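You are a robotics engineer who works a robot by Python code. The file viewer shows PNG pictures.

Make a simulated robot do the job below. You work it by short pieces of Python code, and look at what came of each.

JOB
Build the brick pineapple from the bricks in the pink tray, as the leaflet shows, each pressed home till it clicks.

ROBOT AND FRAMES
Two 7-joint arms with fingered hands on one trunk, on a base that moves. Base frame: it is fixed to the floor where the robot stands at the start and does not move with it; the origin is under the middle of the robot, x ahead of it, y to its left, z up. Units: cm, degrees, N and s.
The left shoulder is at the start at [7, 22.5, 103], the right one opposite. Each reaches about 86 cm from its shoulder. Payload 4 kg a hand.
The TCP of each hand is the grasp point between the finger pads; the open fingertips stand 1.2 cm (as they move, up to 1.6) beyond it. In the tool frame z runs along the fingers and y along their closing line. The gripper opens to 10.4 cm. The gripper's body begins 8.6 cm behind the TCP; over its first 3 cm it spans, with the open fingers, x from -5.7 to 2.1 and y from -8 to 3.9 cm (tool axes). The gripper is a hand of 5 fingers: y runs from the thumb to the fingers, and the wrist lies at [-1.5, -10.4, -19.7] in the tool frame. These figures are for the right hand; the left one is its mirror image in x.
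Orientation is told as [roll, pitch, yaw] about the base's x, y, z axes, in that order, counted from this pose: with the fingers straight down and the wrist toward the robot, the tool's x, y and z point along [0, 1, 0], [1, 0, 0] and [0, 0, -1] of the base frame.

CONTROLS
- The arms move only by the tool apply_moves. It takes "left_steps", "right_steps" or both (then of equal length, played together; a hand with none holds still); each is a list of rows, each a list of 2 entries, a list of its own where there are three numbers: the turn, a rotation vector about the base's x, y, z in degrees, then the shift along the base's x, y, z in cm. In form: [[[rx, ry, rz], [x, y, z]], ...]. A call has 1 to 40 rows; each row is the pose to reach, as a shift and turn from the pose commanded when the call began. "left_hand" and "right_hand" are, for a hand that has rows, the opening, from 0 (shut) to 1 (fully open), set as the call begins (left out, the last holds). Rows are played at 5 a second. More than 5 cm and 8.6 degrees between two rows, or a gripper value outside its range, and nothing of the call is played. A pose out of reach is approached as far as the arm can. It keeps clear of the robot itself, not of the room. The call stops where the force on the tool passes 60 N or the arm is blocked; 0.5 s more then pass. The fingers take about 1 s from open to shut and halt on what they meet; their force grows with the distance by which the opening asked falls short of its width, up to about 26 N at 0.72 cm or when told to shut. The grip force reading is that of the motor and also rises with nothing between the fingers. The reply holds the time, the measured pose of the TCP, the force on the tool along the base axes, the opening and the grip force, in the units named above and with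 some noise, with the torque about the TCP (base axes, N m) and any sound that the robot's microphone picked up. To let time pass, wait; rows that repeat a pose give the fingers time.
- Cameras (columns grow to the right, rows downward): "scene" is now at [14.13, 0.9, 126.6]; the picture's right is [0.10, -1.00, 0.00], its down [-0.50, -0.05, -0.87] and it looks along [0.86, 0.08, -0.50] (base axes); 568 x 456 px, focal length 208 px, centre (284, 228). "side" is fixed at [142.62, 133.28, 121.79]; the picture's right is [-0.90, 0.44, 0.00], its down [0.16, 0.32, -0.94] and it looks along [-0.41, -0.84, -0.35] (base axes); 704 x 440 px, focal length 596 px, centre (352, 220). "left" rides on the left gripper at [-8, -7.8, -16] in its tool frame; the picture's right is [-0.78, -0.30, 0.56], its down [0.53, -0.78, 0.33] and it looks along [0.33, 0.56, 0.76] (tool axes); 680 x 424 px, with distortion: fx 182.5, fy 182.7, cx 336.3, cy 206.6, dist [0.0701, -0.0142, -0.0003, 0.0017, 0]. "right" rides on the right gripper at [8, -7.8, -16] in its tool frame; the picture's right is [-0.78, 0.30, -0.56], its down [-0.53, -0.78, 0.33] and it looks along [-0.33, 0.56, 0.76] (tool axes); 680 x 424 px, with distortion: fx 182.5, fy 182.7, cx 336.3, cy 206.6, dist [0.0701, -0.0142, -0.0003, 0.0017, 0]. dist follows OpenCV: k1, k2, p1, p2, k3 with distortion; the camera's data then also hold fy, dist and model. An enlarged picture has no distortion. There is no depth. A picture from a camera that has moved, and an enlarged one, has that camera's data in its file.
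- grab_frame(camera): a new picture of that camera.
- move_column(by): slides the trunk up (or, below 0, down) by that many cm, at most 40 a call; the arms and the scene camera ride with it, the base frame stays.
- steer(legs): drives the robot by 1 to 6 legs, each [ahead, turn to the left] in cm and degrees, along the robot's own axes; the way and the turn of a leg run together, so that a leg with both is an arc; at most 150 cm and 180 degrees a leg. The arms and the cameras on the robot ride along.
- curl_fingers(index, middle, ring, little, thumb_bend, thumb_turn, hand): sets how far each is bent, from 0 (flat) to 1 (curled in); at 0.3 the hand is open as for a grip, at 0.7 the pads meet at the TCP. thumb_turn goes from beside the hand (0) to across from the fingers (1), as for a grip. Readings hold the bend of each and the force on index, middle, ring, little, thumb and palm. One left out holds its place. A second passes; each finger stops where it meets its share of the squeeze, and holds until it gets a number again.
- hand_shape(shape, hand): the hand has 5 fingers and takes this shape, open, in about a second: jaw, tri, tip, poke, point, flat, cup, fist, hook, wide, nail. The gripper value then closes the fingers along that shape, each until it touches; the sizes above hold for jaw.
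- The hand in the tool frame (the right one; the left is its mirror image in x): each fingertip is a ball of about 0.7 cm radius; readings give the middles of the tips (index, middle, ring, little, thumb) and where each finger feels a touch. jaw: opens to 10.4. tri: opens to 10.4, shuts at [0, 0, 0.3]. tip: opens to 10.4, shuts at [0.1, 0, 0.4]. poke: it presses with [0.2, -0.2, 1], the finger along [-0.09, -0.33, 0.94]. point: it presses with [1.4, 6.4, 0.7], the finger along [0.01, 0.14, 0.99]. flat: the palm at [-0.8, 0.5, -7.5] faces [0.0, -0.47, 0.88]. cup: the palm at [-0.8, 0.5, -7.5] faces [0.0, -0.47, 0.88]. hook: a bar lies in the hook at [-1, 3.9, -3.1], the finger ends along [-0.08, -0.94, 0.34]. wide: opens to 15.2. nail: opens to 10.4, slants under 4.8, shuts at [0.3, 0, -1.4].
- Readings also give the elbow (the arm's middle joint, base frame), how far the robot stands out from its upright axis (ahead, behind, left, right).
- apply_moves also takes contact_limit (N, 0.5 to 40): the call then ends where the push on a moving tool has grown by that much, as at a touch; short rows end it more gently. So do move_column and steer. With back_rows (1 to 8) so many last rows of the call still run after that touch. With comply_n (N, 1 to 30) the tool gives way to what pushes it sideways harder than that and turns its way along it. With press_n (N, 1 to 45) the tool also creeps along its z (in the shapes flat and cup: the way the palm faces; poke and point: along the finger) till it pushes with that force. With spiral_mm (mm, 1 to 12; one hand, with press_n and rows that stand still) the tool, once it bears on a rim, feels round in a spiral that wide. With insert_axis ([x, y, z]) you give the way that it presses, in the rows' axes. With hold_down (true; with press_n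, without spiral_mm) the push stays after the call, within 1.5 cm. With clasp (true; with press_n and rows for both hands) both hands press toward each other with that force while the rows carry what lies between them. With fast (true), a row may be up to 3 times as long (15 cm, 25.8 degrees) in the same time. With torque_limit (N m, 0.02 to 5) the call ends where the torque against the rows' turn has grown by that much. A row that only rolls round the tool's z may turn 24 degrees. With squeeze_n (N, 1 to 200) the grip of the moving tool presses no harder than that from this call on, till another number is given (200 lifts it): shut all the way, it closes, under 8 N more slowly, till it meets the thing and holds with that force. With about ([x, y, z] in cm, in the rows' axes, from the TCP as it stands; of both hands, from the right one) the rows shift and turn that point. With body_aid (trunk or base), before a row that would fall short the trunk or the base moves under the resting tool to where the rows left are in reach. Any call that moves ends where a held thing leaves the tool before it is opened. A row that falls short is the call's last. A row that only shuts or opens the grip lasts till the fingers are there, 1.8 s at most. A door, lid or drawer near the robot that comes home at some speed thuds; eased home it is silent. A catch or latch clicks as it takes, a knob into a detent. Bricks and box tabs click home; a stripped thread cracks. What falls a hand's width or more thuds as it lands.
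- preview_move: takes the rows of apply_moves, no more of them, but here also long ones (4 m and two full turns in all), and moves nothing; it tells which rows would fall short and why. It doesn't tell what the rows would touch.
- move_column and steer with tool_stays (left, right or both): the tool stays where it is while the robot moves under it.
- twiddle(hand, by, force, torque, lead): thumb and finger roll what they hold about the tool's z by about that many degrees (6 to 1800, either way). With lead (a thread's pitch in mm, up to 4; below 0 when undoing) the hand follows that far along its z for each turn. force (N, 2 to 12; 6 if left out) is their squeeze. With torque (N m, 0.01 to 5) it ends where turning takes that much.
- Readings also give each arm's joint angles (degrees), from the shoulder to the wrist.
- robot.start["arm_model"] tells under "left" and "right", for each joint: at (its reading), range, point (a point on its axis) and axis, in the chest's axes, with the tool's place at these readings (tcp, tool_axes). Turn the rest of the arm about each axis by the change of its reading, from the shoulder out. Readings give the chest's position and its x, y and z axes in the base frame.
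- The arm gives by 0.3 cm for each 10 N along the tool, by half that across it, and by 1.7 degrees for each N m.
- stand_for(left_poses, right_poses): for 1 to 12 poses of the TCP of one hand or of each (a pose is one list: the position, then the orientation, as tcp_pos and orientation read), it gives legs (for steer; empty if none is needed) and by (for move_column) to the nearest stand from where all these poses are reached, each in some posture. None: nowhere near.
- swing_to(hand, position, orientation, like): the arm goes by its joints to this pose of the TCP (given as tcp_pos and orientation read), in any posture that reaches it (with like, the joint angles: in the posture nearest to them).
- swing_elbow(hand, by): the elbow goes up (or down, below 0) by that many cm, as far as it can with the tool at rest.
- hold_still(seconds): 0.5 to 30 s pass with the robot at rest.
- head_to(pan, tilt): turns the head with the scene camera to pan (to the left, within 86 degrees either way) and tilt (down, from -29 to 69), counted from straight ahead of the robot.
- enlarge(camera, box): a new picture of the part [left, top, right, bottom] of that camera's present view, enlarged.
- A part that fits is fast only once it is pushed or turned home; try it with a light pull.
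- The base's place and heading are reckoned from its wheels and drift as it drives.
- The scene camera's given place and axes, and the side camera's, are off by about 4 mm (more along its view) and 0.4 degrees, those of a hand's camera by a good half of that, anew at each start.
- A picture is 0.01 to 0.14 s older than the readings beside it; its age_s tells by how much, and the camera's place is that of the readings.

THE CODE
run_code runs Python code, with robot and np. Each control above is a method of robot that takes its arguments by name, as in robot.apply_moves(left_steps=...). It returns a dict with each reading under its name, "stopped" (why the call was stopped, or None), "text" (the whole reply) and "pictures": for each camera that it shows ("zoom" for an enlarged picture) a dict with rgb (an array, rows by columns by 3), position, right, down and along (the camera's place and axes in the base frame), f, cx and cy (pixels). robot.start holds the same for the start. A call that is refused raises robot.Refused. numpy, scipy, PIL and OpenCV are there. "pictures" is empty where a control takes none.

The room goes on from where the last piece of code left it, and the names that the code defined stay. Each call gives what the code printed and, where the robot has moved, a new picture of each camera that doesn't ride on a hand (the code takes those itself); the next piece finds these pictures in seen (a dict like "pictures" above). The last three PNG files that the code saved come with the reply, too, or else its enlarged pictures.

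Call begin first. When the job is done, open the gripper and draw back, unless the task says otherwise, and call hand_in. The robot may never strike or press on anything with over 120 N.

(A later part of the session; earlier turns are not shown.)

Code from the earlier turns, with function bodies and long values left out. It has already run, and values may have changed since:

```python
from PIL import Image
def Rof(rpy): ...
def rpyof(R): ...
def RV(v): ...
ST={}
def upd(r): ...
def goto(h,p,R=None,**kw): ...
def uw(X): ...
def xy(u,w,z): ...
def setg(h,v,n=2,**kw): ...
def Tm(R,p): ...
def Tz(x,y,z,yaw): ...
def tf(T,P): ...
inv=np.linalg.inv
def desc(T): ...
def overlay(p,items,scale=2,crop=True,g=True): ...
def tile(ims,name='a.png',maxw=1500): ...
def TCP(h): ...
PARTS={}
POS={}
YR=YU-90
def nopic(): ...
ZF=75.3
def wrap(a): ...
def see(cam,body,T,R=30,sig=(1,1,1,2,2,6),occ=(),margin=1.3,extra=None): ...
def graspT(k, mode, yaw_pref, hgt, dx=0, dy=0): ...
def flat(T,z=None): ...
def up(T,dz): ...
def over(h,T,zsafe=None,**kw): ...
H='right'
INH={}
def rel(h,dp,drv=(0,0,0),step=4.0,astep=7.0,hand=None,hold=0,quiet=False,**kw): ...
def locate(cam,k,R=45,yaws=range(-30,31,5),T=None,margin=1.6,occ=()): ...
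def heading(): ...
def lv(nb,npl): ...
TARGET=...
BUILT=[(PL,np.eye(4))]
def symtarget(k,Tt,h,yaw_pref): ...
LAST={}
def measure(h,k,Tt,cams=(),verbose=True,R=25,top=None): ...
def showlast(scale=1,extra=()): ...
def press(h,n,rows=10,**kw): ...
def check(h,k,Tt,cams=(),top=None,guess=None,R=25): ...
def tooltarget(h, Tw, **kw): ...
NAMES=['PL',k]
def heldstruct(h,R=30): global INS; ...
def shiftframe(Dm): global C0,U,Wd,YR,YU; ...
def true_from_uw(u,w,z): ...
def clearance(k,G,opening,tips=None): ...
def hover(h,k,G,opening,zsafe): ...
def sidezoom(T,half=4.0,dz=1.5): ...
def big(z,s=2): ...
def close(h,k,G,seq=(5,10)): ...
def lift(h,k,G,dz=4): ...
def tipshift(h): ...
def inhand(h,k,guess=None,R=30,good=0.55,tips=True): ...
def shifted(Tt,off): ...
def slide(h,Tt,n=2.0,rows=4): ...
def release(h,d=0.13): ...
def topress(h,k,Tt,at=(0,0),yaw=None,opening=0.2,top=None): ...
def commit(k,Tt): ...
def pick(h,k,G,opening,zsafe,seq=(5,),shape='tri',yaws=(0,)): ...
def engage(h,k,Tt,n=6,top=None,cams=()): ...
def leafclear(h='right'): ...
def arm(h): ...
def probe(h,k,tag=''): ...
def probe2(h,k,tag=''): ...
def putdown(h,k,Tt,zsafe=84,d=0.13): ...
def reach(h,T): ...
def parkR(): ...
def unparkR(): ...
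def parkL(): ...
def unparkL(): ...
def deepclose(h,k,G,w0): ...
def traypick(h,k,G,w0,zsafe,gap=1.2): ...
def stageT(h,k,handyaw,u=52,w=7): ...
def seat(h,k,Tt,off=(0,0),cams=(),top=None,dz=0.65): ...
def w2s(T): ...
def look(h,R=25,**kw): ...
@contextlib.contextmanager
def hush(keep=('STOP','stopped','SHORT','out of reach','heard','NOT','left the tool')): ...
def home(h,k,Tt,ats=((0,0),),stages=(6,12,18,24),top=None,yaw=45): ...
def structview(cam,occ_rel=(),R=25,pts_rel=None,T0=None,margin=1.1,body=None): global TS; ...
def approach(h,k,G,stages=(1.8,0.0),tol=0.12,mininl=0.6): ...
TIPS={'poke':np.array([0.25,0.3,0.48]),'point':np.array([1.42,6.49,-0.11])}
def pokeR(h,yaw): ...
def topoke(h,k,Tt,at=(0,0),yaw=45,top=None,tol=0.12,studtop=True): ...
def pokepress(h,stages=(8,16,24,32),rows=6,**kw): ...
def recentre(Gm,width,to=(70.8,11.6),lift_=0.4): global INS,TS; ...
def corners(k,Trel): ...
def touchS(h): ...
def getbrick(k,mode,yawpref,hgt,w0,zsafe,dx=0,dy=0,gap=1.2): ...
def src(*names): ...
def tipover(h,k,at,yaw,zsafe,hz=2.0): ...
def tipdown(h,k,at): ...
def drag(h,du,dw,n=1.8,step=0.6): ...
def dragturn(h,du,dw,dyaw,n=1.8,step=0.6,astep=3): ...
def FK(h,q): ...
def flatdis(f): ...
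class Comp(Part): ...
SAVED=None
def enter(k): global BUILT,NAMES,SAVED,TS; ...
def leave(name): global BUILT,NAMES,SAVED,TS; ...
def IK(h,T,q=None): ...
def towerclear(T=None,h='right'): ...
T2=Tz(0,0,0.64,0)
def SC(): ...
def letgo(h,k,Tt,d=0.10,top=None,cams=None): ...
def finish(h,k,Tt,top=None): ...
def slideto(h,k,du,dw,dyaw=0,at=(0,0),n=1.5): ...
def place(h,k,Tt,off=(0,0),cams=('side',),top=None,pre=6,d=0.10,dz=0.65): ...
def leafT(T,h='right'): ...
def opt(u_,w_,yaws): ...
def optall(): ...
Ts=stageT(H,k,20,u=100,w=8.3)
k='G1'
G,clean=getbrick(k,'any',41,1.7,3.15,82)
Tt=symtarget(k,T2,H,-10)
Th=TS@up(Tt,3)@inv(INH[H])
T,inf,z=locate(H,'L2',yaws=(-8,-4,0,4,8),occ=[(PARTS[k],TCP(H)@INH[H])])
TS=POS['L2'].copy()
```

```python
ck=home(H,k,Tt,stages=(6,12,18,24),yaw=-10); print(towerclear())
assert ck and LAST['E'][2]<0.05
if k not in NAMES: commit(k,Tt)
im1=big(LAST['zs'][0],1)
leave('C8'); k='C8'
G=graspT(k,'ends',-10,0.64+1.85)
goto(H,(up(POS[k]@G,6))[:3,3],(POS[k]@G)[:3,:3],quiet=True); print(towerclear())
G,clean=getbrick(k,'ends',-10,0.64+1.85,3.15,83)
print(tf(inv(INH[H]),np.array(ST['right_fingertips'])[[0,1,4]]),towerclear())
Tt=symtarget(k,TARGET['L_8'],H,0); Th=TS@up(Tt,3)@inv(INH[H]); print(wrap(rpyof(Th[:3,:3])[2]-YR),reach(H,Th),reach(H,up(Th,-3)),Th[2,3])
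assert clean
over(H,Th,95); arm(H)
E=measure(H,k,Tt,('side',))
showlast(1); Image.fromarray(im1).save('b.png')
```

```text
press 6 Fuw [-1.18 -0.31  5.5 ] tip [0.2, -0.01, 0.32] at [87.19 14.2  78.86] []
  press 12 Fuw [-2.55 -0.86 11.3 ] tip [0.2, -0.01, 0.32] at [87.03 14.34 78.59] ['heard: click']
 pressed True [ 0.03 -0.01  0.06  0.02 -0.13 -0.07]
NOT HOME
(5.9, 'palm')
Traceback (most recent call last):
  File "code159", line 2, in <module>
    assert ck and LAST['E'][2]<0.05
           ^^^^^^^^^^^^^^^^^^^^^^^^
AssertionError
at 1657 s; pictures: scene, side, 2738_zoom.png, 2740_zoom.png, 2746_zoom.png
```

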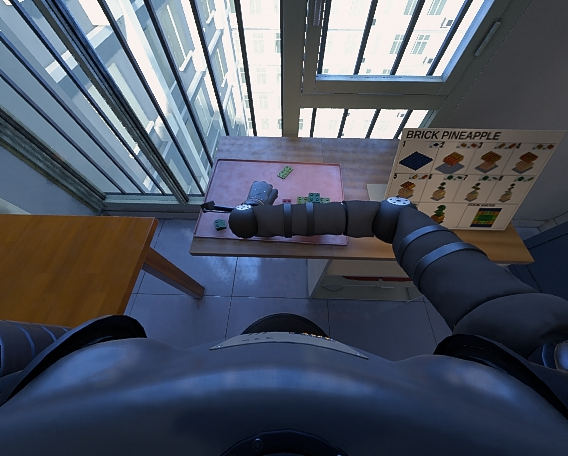

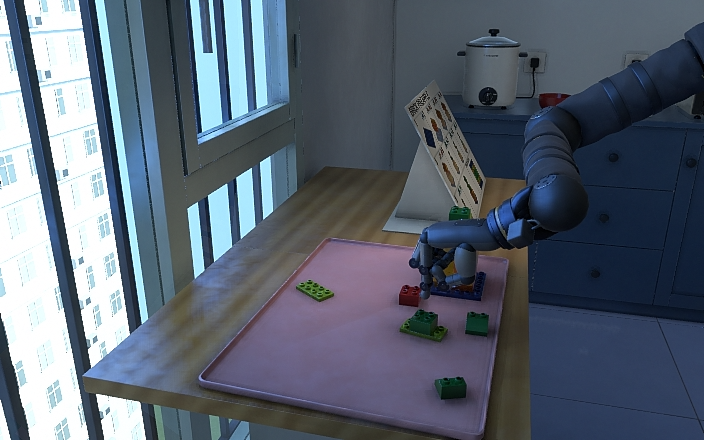

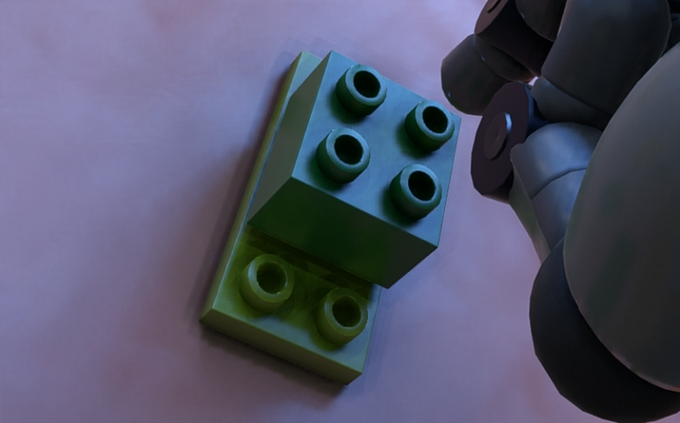

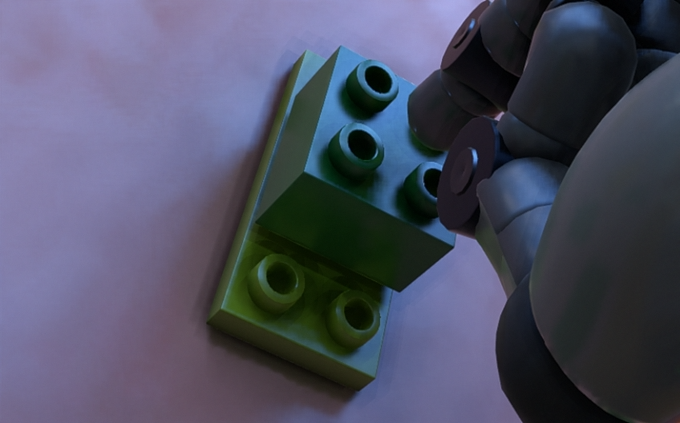

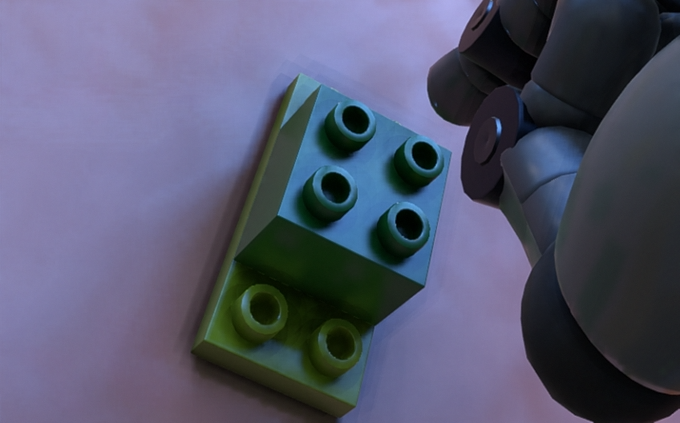

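```python
z=sidezoom(TS,half=3.5,dz=1.2); Image.fromarray(big(z,2)).save('a.png')
for i in range(2): E=check(H,k,Tt,['side'])
```

```text
check [-0.02  0.01 -0.01 -0.09 -0.08 -0.06] r:0.89 side:0.89 0.92 tool [-0.12  0.17  5.9 ]
 check [-0.02  0.01 -0.01 -0.08 -0.07 -0.07] r:0.91 side:0.89 0.94 tool [-0.12  0.17  5.89]
at 1657 s; pictures: a.png
```

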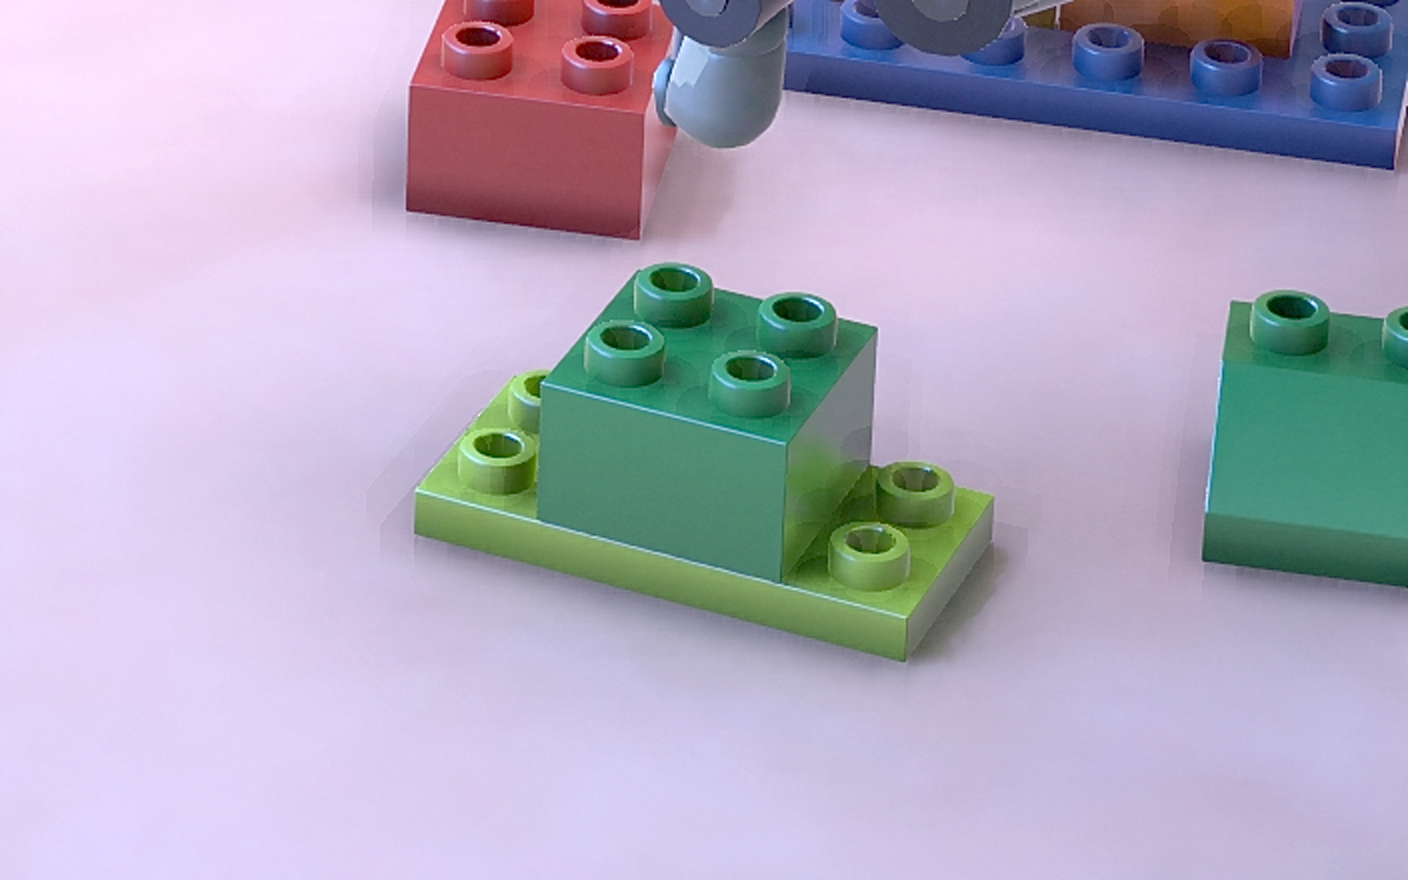

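```python
def SC(): return ('side',)
commit(k,Tt); leave('C8'); k='C8'
G=graspT(k,'ends',-10,0.64+1.85)
goto(H,(up(POS[k]@G,6))[:3,3],(POS[k]@G)[:3,:3],quiet=True); print(towerclear())
G,clean=getbrick(k,'ends',-10,0.64+1.85,3.15,83)
print(tf(inv(INH[H]),np.array(ST['right_fingertips'])[[0,1,4]]),towerclear())
Tt=symtarget(k,TARGET['L_8'],H,0); Th=TS@up(Tt,3)@inv(INH[H]); print(wrap(rpyof(Th[:3,:3])[2]-YR),reach(H,Th),reach(H,up(Th,-3)),Th[2,3])
assert clean
over(H,Th,95); arm(H)
E=measure(H,k,Tt,('side',))
showlast(1)
```

```text
model at [86.99 14.11 75.46] -101.5 ['L2', 'G1']
(6.4, 'ring')
[((6.53, 'RED'), [87.3, 17.1]), ((4.84, 'RED'), [85.6, 16.8]), ((2.96, 'GSb'), [87.6, 11.3])] yaw -11.522896486718082 True
  shut 8 w 2.78 g 8.2 F [1.0, 0.1, 0.1] ff [3.6, 3.7, 7.1] shift -0.04
 tool in brick [-0.11 -0.05  2.44] turn [-0.73 -0.01  0.53]
clean True 2.73
[[-2.11 -0.87  2.04]
 [-2.1   0.77  2.09]
 [ 2.06 -0.    2.09]] (6.4, 'palm')
0.249239847073369 True True 94.49076195478868
right tcp [70.4  11.68 94.45] yaw 0.3 q [78.0, 33.3, -81.3, 121.9, 45.5, -93.1, 84.2] elbow [ 37.81  -2.04 110.58] leaf 26.4
 err [-0.03  0.13  3.18 -0.58  0.03  0.1 ] hand only [-0.03  0.13  3.17 -0.51 -0.01  0.08] r:0.74/0.77 side:0.77 joint:0.78
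at 1673 s; pictures: scene, side, a.png
```

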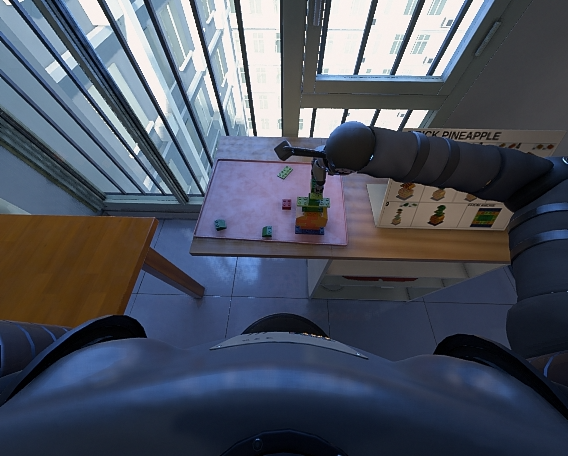

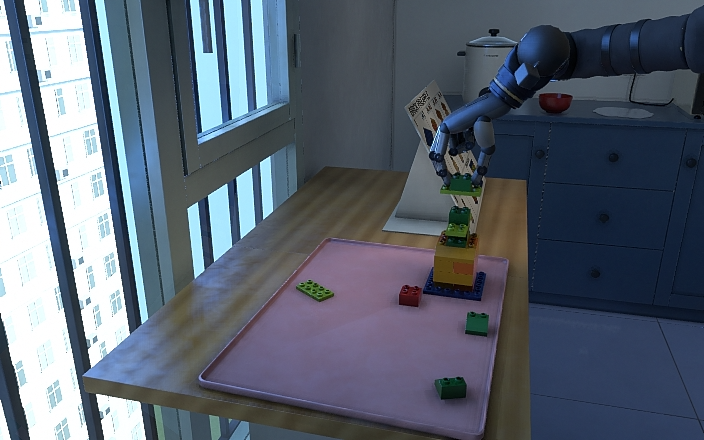

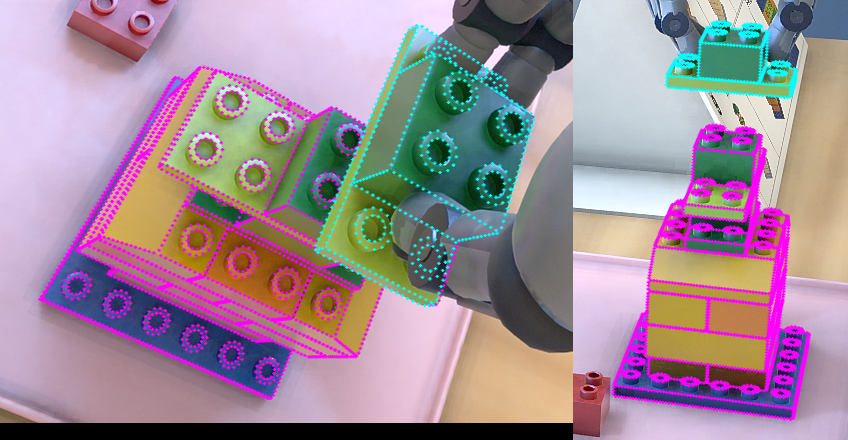

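```python
place(H,k,Tt,cams=('side',),pre=6)
print(reach(H,Tm(pokeR(H,YR),xy(70.4,11.5,96))),reach(H,Tm(pokeR(H,YR),xy(70.4,11.5,92))))
ck=home(H,k,Tt,stages=(5,11,16,22),yaw=0); arm(H)
showlast(); Image.fromarray(big(LAST['zs'][-1],2)).save('b.png')
```

```text
engaged [ 0.   -0.01  0.36 -0.11  0.15 -0.23]
 released [ 0.01 -0.01  0.33  0.15  0.22 -0.3 ] model [70.32 11.5  75.52]
True True
  press 5 Fuw [0.63 0.12 4.3 ] tip [0.25, 0.07, 0.25] at [70.33 11.17 92.28] []
  press 11 Fuw [ 0.82  0.35 10.1 ] tip [0.24, 0.23, 0.36] at [70.45 11.46 91.91] ['heard: click']
 pressed True [ 0.01 -0.02  0.02  0.21 -0.01 -0.13]
model at [70.23 11.26 75.58] 0.1 ['PL', 'O4c', 'Y4c', 'O4b', 'Y4b', 'Y4a', 'Y3b', 'O3a', 'Y3a', 'O3b', 'O4a', 'YSb', 'YSa', 'C6', 'C7', 'C8']
right tcp [70.04 11.12 95.23] yaw -1.0 q [72.2, 36.9, -85.9, 134.0, 18.4, -94.4, 93.1] elbow [ 36.05  -3.85 107.98] leaf 27.3
at 1693 s; pictures: scene, side, a.png, b.png
```

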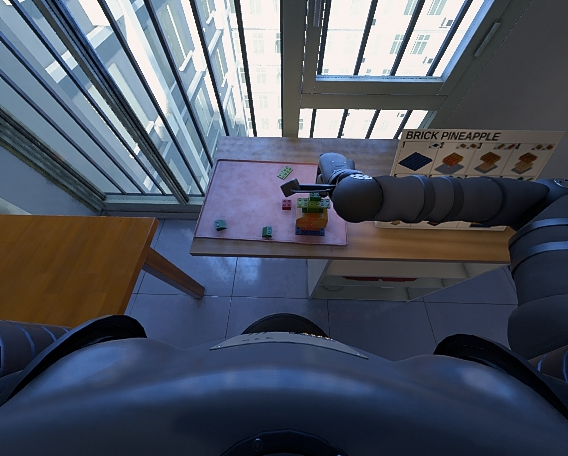

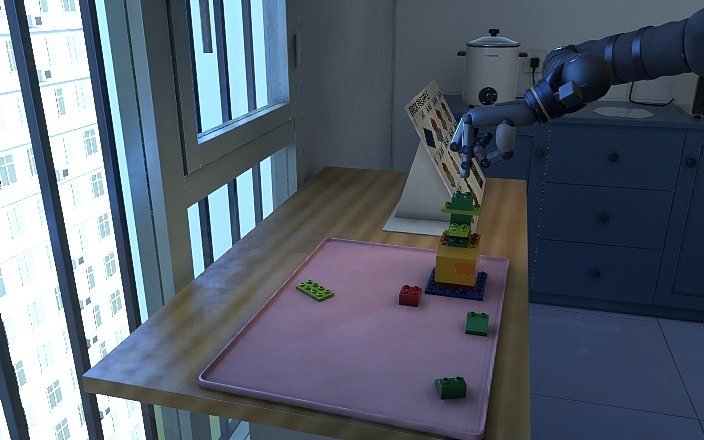

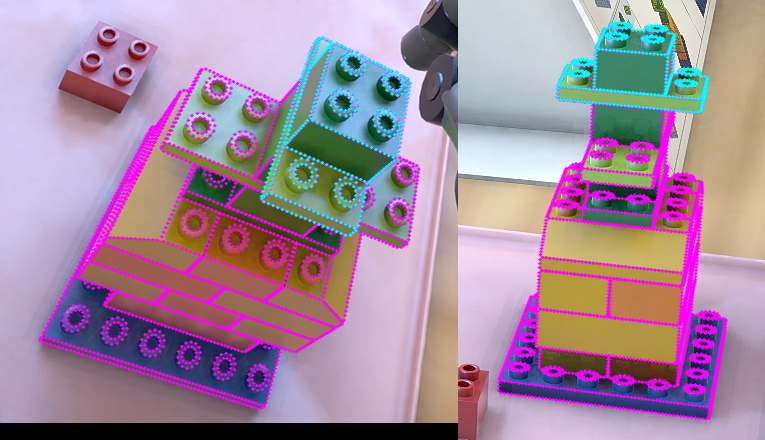

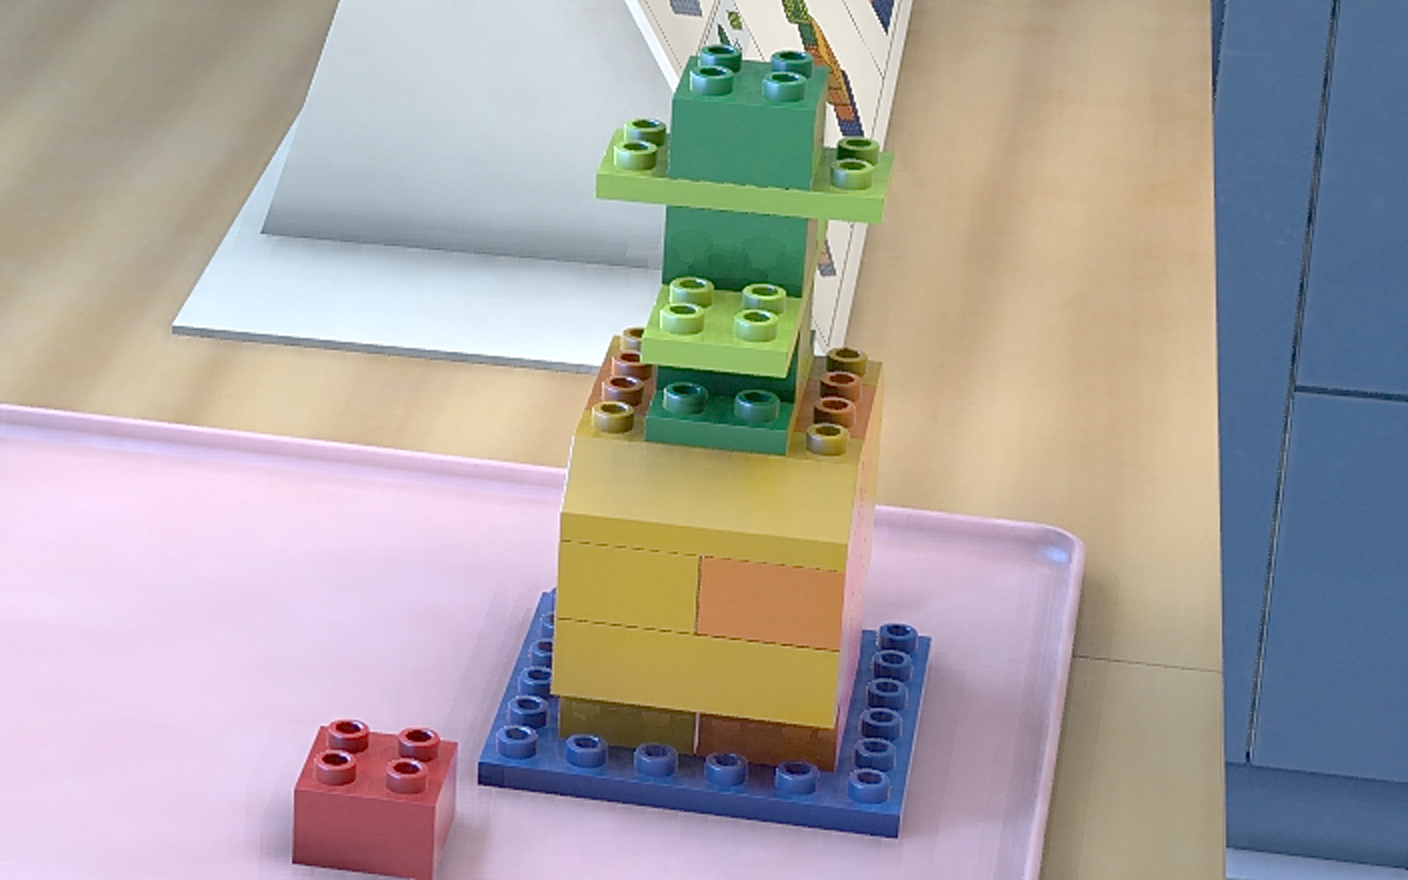

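```python
def towerclear(T=None,h='right'):
    B,_,Tw=(SAVED[:3] if SAVED else (BUILT,NAMES,TS))
    if T is None: T=TCP(h); el=np.array(ST[h+'_elbow'])
    else: el=FK(h,IK(h,T))[1][3]
    S=[('palm',(-1.5,-1,-10),4.3),('wrist0',(-1.5,-6,-14.5),4.3),('wrist',(-1.5,-10.4,-19.7),4.6),('thumb0',(0.5,-5,-7.5),2.2),('thumb',(0,-5,-3.5),1.4),('cam',(8,-7.8,-16),3),('camarm',(4,-8,-16),2),('ring',(-3.2,1,-6.5),2)]
    m=np.array([1 if h=='right' else -1,1,1.])
    P=[(n,tf(T,np.array(p,float)*m),r) for n,p,r in S]; wr=P[2][1]
    P+=[('forearm',wr+(el-wr)*t,4.6) for t in np.linspace(0.1,1,10)]
    best=(99,'')
    for pt0,Tl0 in B:
      for pt,Tl in (pt0.items if isinstance(pt0,Comp) else [(pt0,np.eye(4))]):
        Ti=inv(Tw@Tl0@Tl)
        for n,p,r in P:
            q=tf(Ti,p); d=np.linalg.norm([max(abs(q[0])-pt.a,0),max(abs(q[1])-pt.b,0),max(q[2]-pt.h-0.43,-q[2],0)])-r
            if d<best[0]: best=(round(float(d),1),n)
    return best
rel(H,[0,0,5],quiet=True); parkR()
goto('left',xy(126,4,100),Rof([0,0,YR+20]),quiet=True); goto('left',xy(102,16,95),Rof([0,0,YR-10]),quiet=True); arm('left')
upd(robot.hand_shape(shape='poke',hand='left'))
for (u_,w_,y) in ((80,33.8,-10),(80,33.8,-20),(80,33.8,-35),(88,28,-20),(95,20,-20),(95,20,15),(95,20,-45),(92,14,0),(92,14,-45)):
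    Tp=Tm(pokeR('left',YR+y),xy(u_,w_,76.8)); print(u_,w_,y,reach('left',Tp),towerclear(Tp,'left'),IK('left',Tp).round(0))
nopic()
```

```text
right tcp [ 36.05  11.92 111.94] yaw -0.2 q [89.1, 80.3, -60.1, 109.5, 81.4, -85.1, 28.2] elbow [ 22.   -22.95 117.06] leaf 25.0
left tcp [102.1   15.98  95.04] yaw -9.9 q [85.9, 65.1, -87.4, 116.6, 61.7, -63.0, 47.8] elbow [128.43 -14.79 114.94] leaf 52.9
80 33.8 -10 True (3.8, 'cam') [ 63.  18. -88.  65.  13. -36.  77.]
80 33.8 -20 True (4.8, 'cam') [ 63.  20. -89.  63.  23. -25.  63.]
80 33.8 -35 True (6.9, 'cam') [  79.   16. -121.   56.   78.    1.   29.]
88 28 -20 True (8.4, 'cam') [ 59.  37. -87.  83.  17. -27.  67.]
95 20 -20 True (15.7, 'cam') [ 52.  54. -85. 101.   8. -27.  73.]
95 20 15 True (7.6, 'cam') [ 57.  43. -93. 105.  -1. -71. 105.]
95 20 -45 True (20.8, 'palm') [  91.   44. -139.   88.   71.   16.   24.]
92 14 0 True (10.6, 'cam') [ 52.  49. -94. 116.  -8. -63.  99.]
92 14 -45 True (17.4, 'palm') [  64.   57. -101.  102.   43.   -6.   31.]
at 1702 s; pictures: scene, side
```

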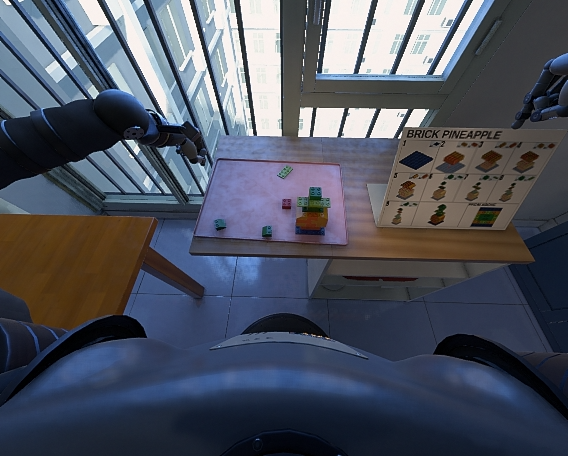

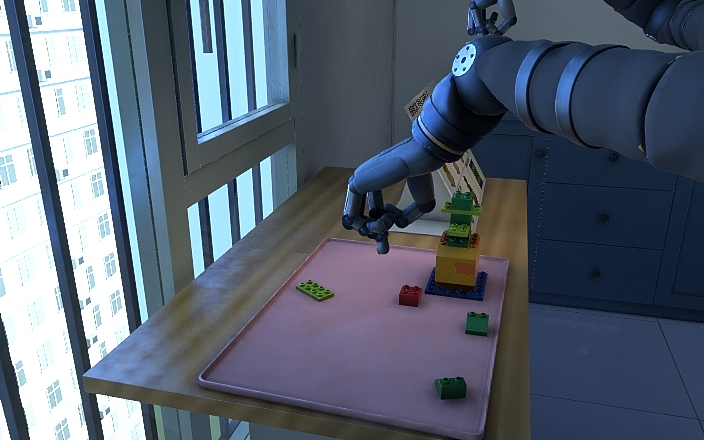

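```python
h='left'; k='L1'
T,inf,z=tipover(h,k,(0,0),-18,95); print(towerclear(h=h))
z,T=tipdown(h,k,(0,0)); press(h,1.6,4); print(towerclear(h=h))
r=dragturn(h,8,-4,0,n=1.6); print(towerclear(h=h))
r=dragturn(h,7,-9,0,n=1.6)
tipw=tf(TCP(h),ST[h+'_fingertips'][0]); rel(h,[0,0,3.5],step=0.7,quiet=True)
POS[k][:2,3]=tipw[:2]
T,inf,z=locate(h,k,yaws=range(-40,41,5),R=60); arm(h)
tile([overlay(z,[(PARTS[k],T)])])
```

```text
reach True True
left tcp [80.07 33.37 80.27] yaw -17.2 q [64.7, 22.0, -86.3, 70.1, 23.6, -31.9, 63.2] elbow [109.72  -2.26 103.08] leaf 30.7
 located L1 [79.89 33.78 75.47] 148.4 0.95
(5.3, 'cam')
 tip move [ 0.09 -0.15 -1.81] 0.95
 tip move [ 0.   -0.1  -0.66] 0.79
t=1710.0 l uw=[80.19 33.59 76.98] F=[ 0.2  0.9 -0.4] T=[-0.02  0.02  0.02] w=0.0 ff=[0.3, 0.0, 0.1]
   | stopped in row 10 (left hand): the force on the tool changed by as much as was asked
t=1711.4 l uw=[80.16 33.55 76.97] F=[ 1.2 -0.8  2.4] T=[-0.06 -0.01  0.  ] w=0.0 ff=[2.5, 0.1, 0.0]
(4.5, 'cam')
every row is in reach
left fingertips at the last pose, as now bent (base frame): [[111.0, 66.0, 76.6], [111.2, 68.6, 81.0], [112.3, 69.9, 81.5], [113.3, 70.9, 82.0], [110.0, 67.6, 80.6]]
t=1715.0 l uw=[88.24 29.51 76.94] F=[-0.1  0.   2.1] T=[ 0.    0.01 -0.03] w=0.0 ff=[2.4, 0.0, 0.0]
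(8.4, 'cam')
every row is in reach
left fingertips at the last pose, as now bent (base frame): [[108.6, 77.2, 76.6], [108.8, 79.8, 81.0], [109.9, 81.1, 81.5], [110.9, 82.1, 82.0], [107.6, 78.7, 80.6]]
t=1719.7 l uw=[95.2  20.49 76.88] F=[-0.9 -0.8  2.9] T=[ 0.02  0.01 -0.01] w=0.0 ff=[2.4, 0.1, 0.0]
 located L1 [94.96 20.68 75.5 ] 148.9 0.92
left tcp [95.19 20.58 80.41] yaw -17.2 q [50.7, 55.0, -77.5, 105.0, 15.9, -32.5, 64.9] elbow [125.04 -14.38 103.75] leaf 47.6
at 1721 s; pictures: scene, side, a.png
```

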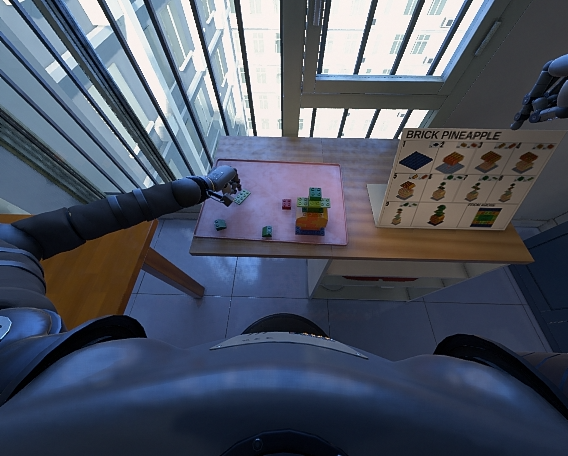

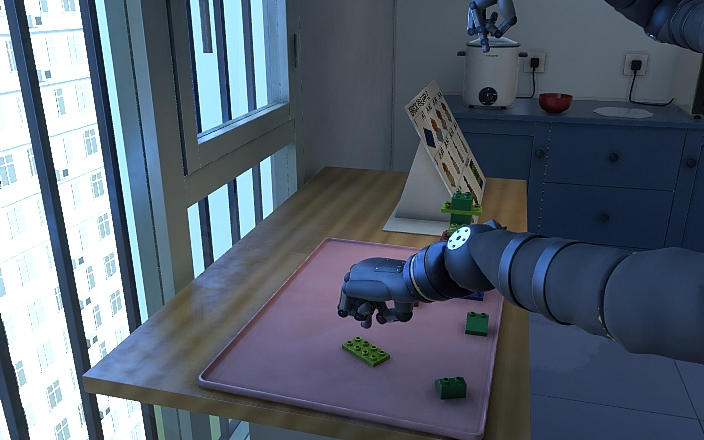

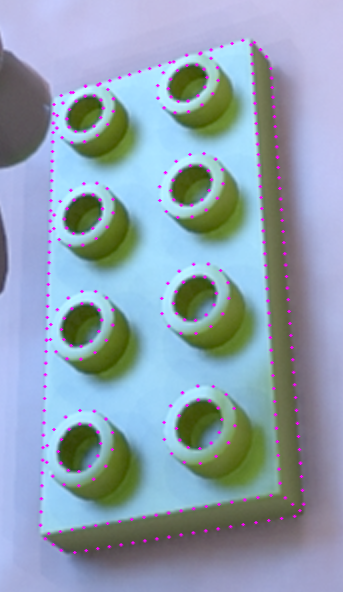

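```python
for i in range(3):
    need=wrap(90-wrap(desc(POS[k])[5]-YR)); print('need',need)
    if abs(need)<7: break
    dy=float(np.clip(need*1.15,-40,40)); y0=15 if dy<0 else -20
    cur=uw(POS[k][:3,3]); d=np.array([92,15])-cur[:2]
    Rw=pokeR(h,YR+y0); tip=TIPS['poke']*[-1,1,1]; c=tf(POS[k],[0,0,0.62+0.7+3.2]); Tw=Tm(Rw,c-Rw@tip); print(towerclear(Tw,h))
    goto(h,Tw[:3,3],Rw,quiet=True)
    with hush(): T,inf,z=slideto(h,k,d[0]*(0.5 if i==0 else 1),d[1]*(0.5 if i==0 else 1),dy,n=1.8)
    print(uw(T[:3,3]),wrap(desc(T)[5]-YR),inf['inl']); arm(h)
tile([overlay(z,[(PARTS[k],T)])])
```

```text
need -58.89849222638884
(8.9, 'cam')
[93.55 17.69 75.45] 137.00777349949283 0.93
left tcp [93.77 17.74 80.4 ] yaw -23.8 q [53.2, 57.6, -82.8, 108.3, 16.7, -27.5, 63.4] elbow [125.9  -15.27 105.09] leaf 48.7
need -47.00777349949283
(8.1, 'cam')
[92.13 14.89 75.17] 122.46298464029087 0.31
left tcp [92.1  14.93 80.37] yaw -24.5 q [50.4, 58.2, -82.4, 113.9, 10.4, -31.9, 67.6] elbow [126.47 -15.91 104.43] leaf 48.0
need -32.46298464029087
(8.2, 'cam')
[91.5  14.23 75.21] 95.93103121530316 0.2
left tcp [91.98 14.76 80.42] yaw -21.4 q [49.1, 57.4, -81.4, 114.9, 7.2, -35.5, 71.6] elbow [126.09 -15.76 104.1 ] leaf 47.4
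at 1757 s; pictures: scene, side, a.png
```

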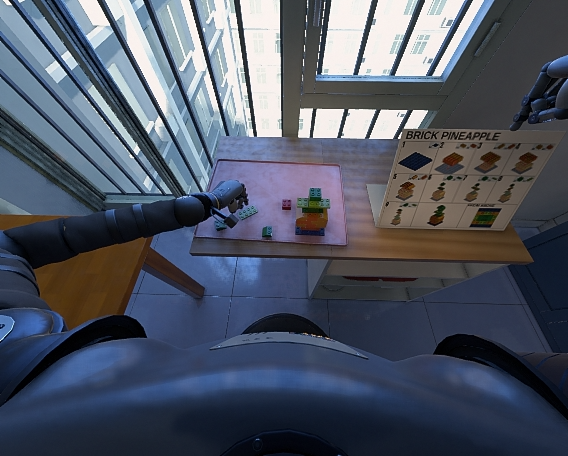

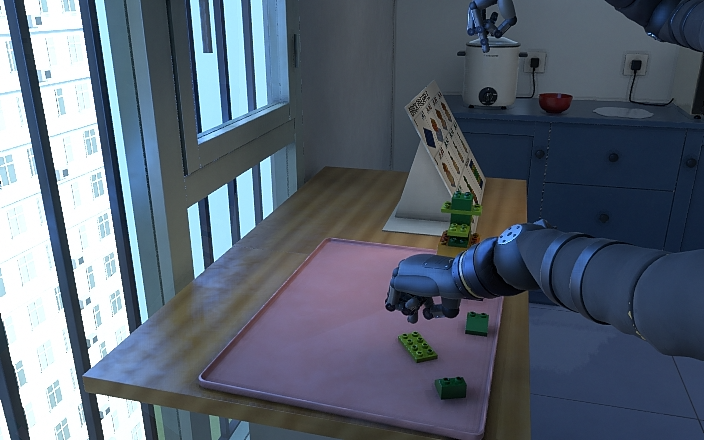

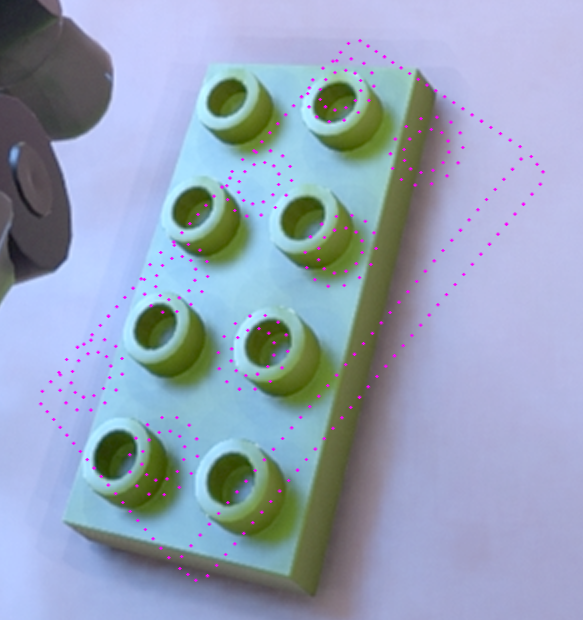

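```python
POS[k]=Tz(*xy(91.8,14.6,0)[:2],ZF,YR+125)
T,inf,z=locate(h,k,yaws=range(-20,21,4),R=60)
ya=wrap(desc(POS[k])[5]-YR-90); c=uw(POS[k][:3,3]); print(ya)
for sx in (1.6,-1.6):
    p=uw(tf(POS[k],[sx,0,0])); opt(round(p[0],1),round(p[1],1),(round(ya),))
tile([overlay(z,[(PARTS[k],T)])])
```

```text
located L1 [91.8  14.23 75.46] 125.8 0.94
35.79057393216135
(np.float64(93.1), np.float64(13.3)) 36 grip True (5.2, 'forearm') 24.8 poke True (4.4, 'forearm') 23.7
(np.float64(90.5), np.float64(15.2)) 36 grip True (3.8, 'forearm') 24.1 poke True (2.6, 'forearm') 23.3
at 1757 s; pictures: scene, side, a.png
```

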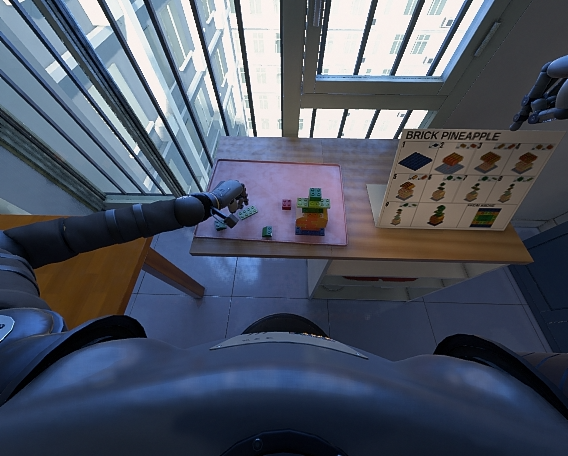

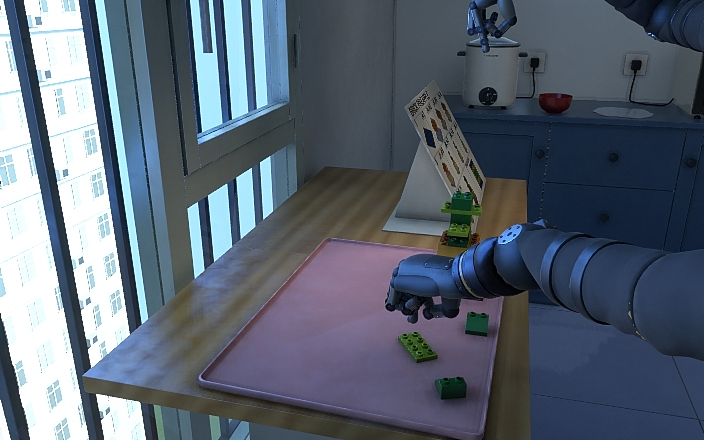

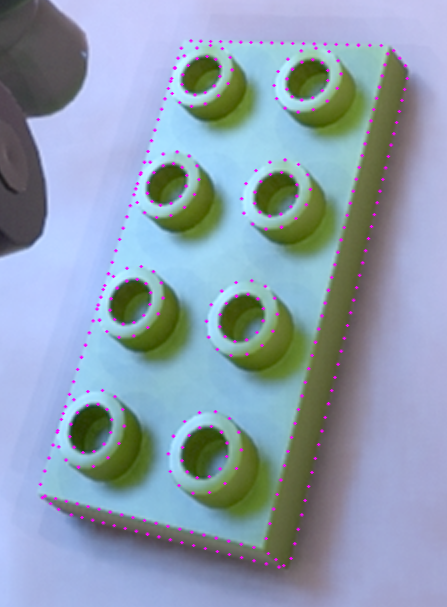

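```python
T0=flat(T); p0=tf(T0,[-2.5,-2.75,0.9])
tipw=tf(z['tcp'],ST[h+'_fingertips'][0])
rel(h,p0+[0,0,2]-tipw,step=1.5,quiet=True,contact_limit=3)
T,inf,z=see(h,PARTS[k],POS[k],sig=(1,1,1,.5,.5,6)); T0=flat(T); p0=tf(T0,[-2.5,-2.7,0.9]); tipw=tf(z['tcp'],ST[h+'_fingertips'][0]); print(p0-tipw,inf['inl'])
r=rel(h,p0-tipw,step=0.4,quiet=True,contact_limit=2,hold=1)
d=T0[:3,:3]@RV([0,0,-12])@np.array([0,2.4,0])
r=rel(h,d,step=0.2,contact_limit=3,hold=1)
rel(h,-d*0.15+[0,0,3.5],step=0.8,quiet=True)
POS[k]=POS[k]@Tz(0,0.6,0,-28)
T,inf,z=locate(h,k,yaws=range(-28,29,4),R=60)
tile([overlay(z,[(PARTS[k],T)])])
```

```text
[-0.    0.11 -2.  ] 0.97
t=1762.9 l uw=[90.89 15.7  76.64] F=[0.  0.  0.5] T=[ 0.02 -0.01  0.04] w=0.0 ff=[0.0, 0.0, 0.1]
 located L1 [91.56 12.96 75.52] 113.5 0.96
at 1764 s; pictures: scene, side, a.png
```

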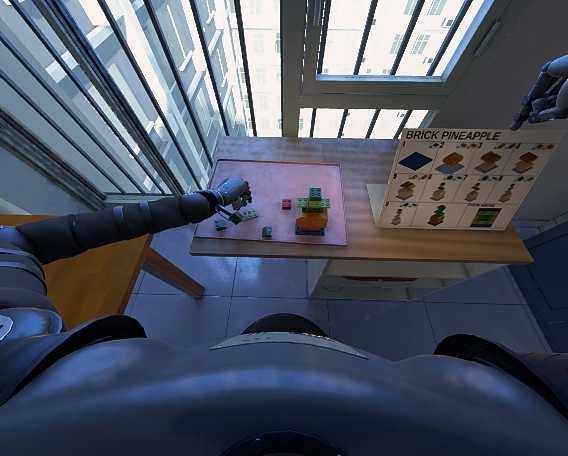

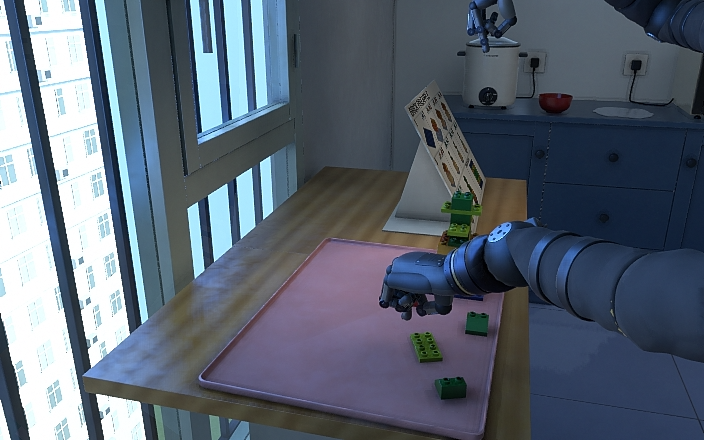

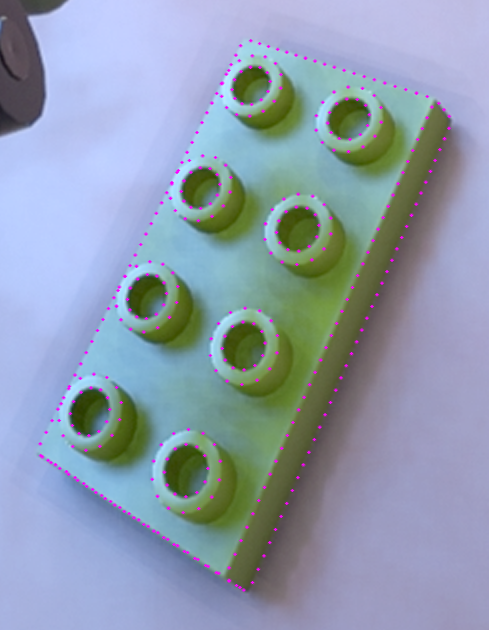

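```python
rel('left',[0,0,6],quiet=True); goto('left',xy(102,16,96),Rof([0,0,YR-5]),quiet=True); arm('left'); upd(robot.hand_shape(shape='tri',hand='left')); parkL()
upd(robot.hand_shape(shape='tri',hand=H))
goto('right',xy(54,12,108),Rof([0,0,YR+10]),quiet=True); goto('right',xy(70,10,100),Rof([0,0,YR+20]),quiet=True); arm('right')
k='GSa'; G=graspT(k,'ends',23,1.55,dy=-0.3); print(reach(H,POS[k]@G),towerclear(POS[k]@G))
G,clean=getbrick(k,'ends',23,1.55,3.15,99,dy=-0.3); print(towerclear())
print(tf(inv(INH[H]),np.array(ST['right_fingertips'])[[0,1,4]]))
enter('L1')
Tt=Tz(-1.6,0,0.64,90); Th=TS@up(Tt,3)@inv(INH[H]); print(wrap(rpyof(Th[:3,:3])[2]-YR),reach(H,Th),reach(H,up(Th,-3)),towerclear(up(Th,-3)),towerclear(Th))
assert abs(wrap(rpyof(Th[:3,:3])[2]-YR)-23)<10
over(H,Th,81); arm(H); print(towerclear())
T,inf,z=locate(H,'L1',yaws=(-4,0,4),occ=[(PARTS[k],TCP(H)@INH[H])]); TS=POS['L1'].copy()
E=measure(H,k,Tt,('side',))
showlast(1)
```

```text
left tcp [101.65  16.05  96.13] yaw -4.9 q [79.4, 63.5, -78.6, 117.9, 57.8, -69.7, 53.0] elbow [127.73 -14.35 113.81] leaf 51.8
left tcp [141.05 -11.55  99.9 ] yaw 49.9 q [82.7, 128.9, -81.2, 117.6, 70.0, -62.5, 44.8] elbow [125.96 -49.7  119.07] leaf 91.3
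right tcp [69.95  9.74 99.83] yaw 20.1 q [83.8, 39.0, -76.0, 125.2, 58.8, -85.3, 64.1] elbow [ 34.92  -3.41 113.56] leaf 28.0
True (9.6, 'forearm')
[((6.89, 'L1'), [102.2, 10.4]), ((5.16, 'L1'), [100.7, 11.1]), ((6.36, 'L1'), [99.1, 5.5])] yaw 23.62790524729067 True
  shut 8 w 2.74 g 7.8 F [-0.5, 0.2, 0.3] ff [3.6, 3.7, 7.4] shift 0.02
 tool in brick [-0.05 -0.22  1.54] turn [-1.04  0.7   1.23]
clean True 2.74
(10.1, 'forearm')
[[-2.08 -1.19  1.19]
 [-2.18  0.63  1.16]
 [ 1.99 -0.14  1.24]]
24.712816569557816 True True (5.1, 'forearm') (6.6, 'forearm')
right tcp [90.27 13.52 80.39] yaw 24.5 q [63.2, 4.6, -87.9, 87.9, 29.9, -69.8, 65.7] elbow [ 53.63  -0.67 101.34] leaf 23.9
(6.5, 'forearm')
 located L1 [91.57 12.94 75.45] 113.0 0.85
 err [-0.17  0.02  2.81 -0.22  0.07  1.03] hand only [-0.09 -0.05  2.93  0.02 -0.15  0.79] r:0.81/0.72 side:0.86 joint:0.66
at 1793 s; pictures: scene, side, a.png
```

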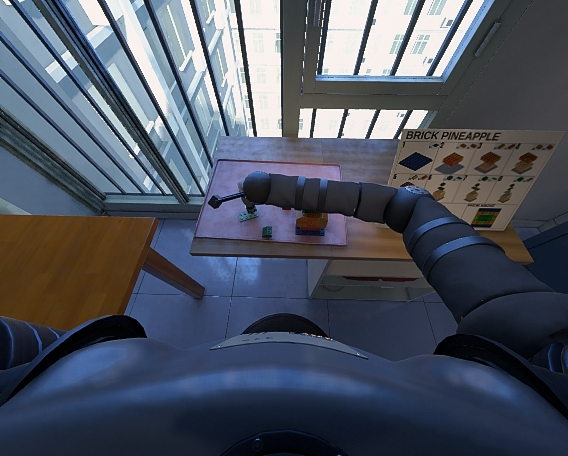

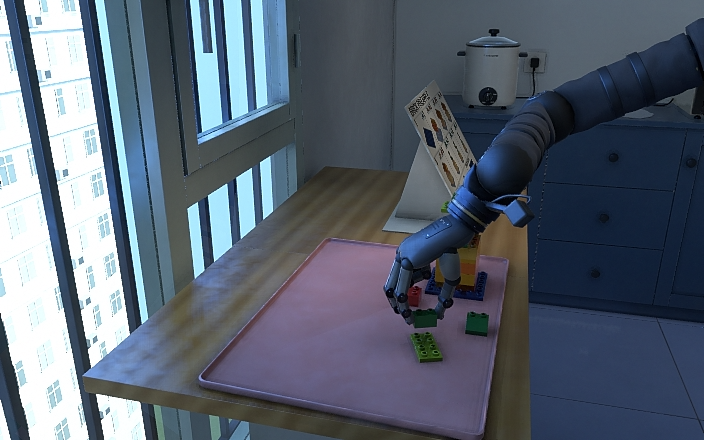

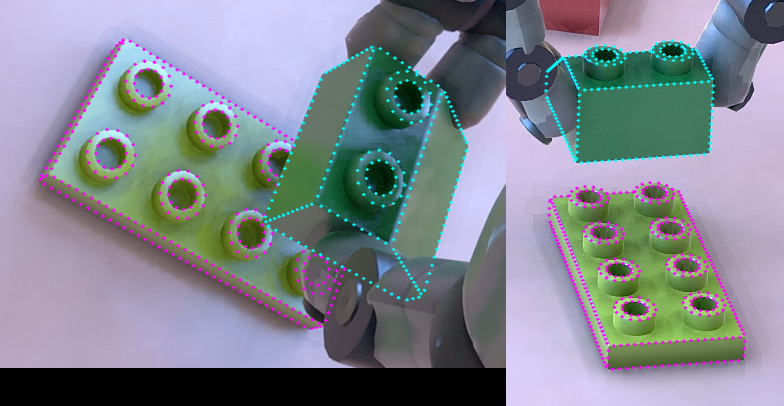

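```python
place(H,k,Tt,cams=('side',)); print(towerclear()); showlast(1)
```

```text
engaged [-0.02  0.04  0.36  0.69  0.09  0.61]
 released [-0.01  0.04  0.31  0.95 -0.23  0.29] model [91.4  12.89 75.43]
(8.0, 'forearm')
at 1803 s; pictures: scene, side, a.png
```

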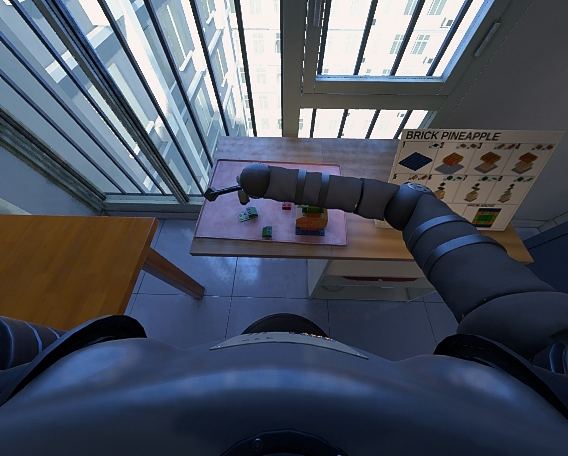

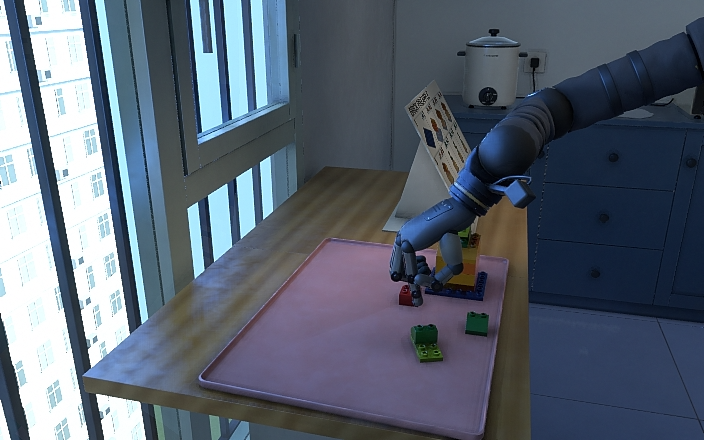

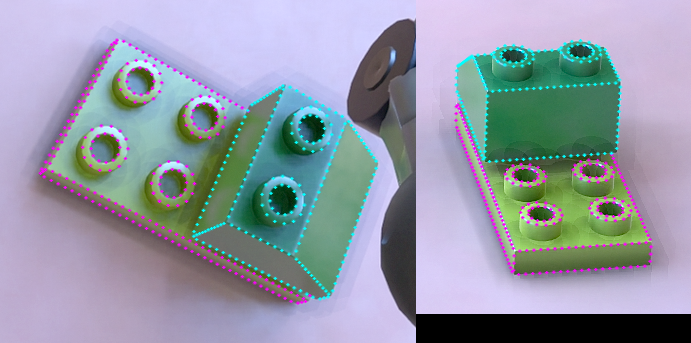

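```python
print(towerclear(Tm(pokeR(H,YR+23),xy(90,13.5,78.5))))
ck=home(H,k,Tt,ats=((0.12,0),),stages=(5,11,16,22),yaw=23); print(towerclear())
showlast(1); Image.fromarray(big(LAST['zs'][-1],1)).save('b.png')
```

```text
(5.7, 'wrist0')
  press 5 Fuw [-0.89 -0.43  5.7 ] tip [0.21, 0.16, 0.34] at [90.07 13.41 78.84] []
  press 11 Fuw [-1.31  1.24 11.5 ] tip [0.22, 0.21, 0.27] at [89.96 13.53 78.77] []
  press 16 Fuw [-1.75  3.83 15.5 ] tip [0.33, -0.22, 0.18] at [89.92 13.09 78.48] ['heard: click']
 pressed True [-0.    0.03 -0.    0.34  0.06  0.06]
model at [91.57 12.38 75.5 ] -157.7 ['L1', 'GSa']
(6.7, 'wrist0')
at 1814 s; pictures: scene, side, a.png, b.png
```

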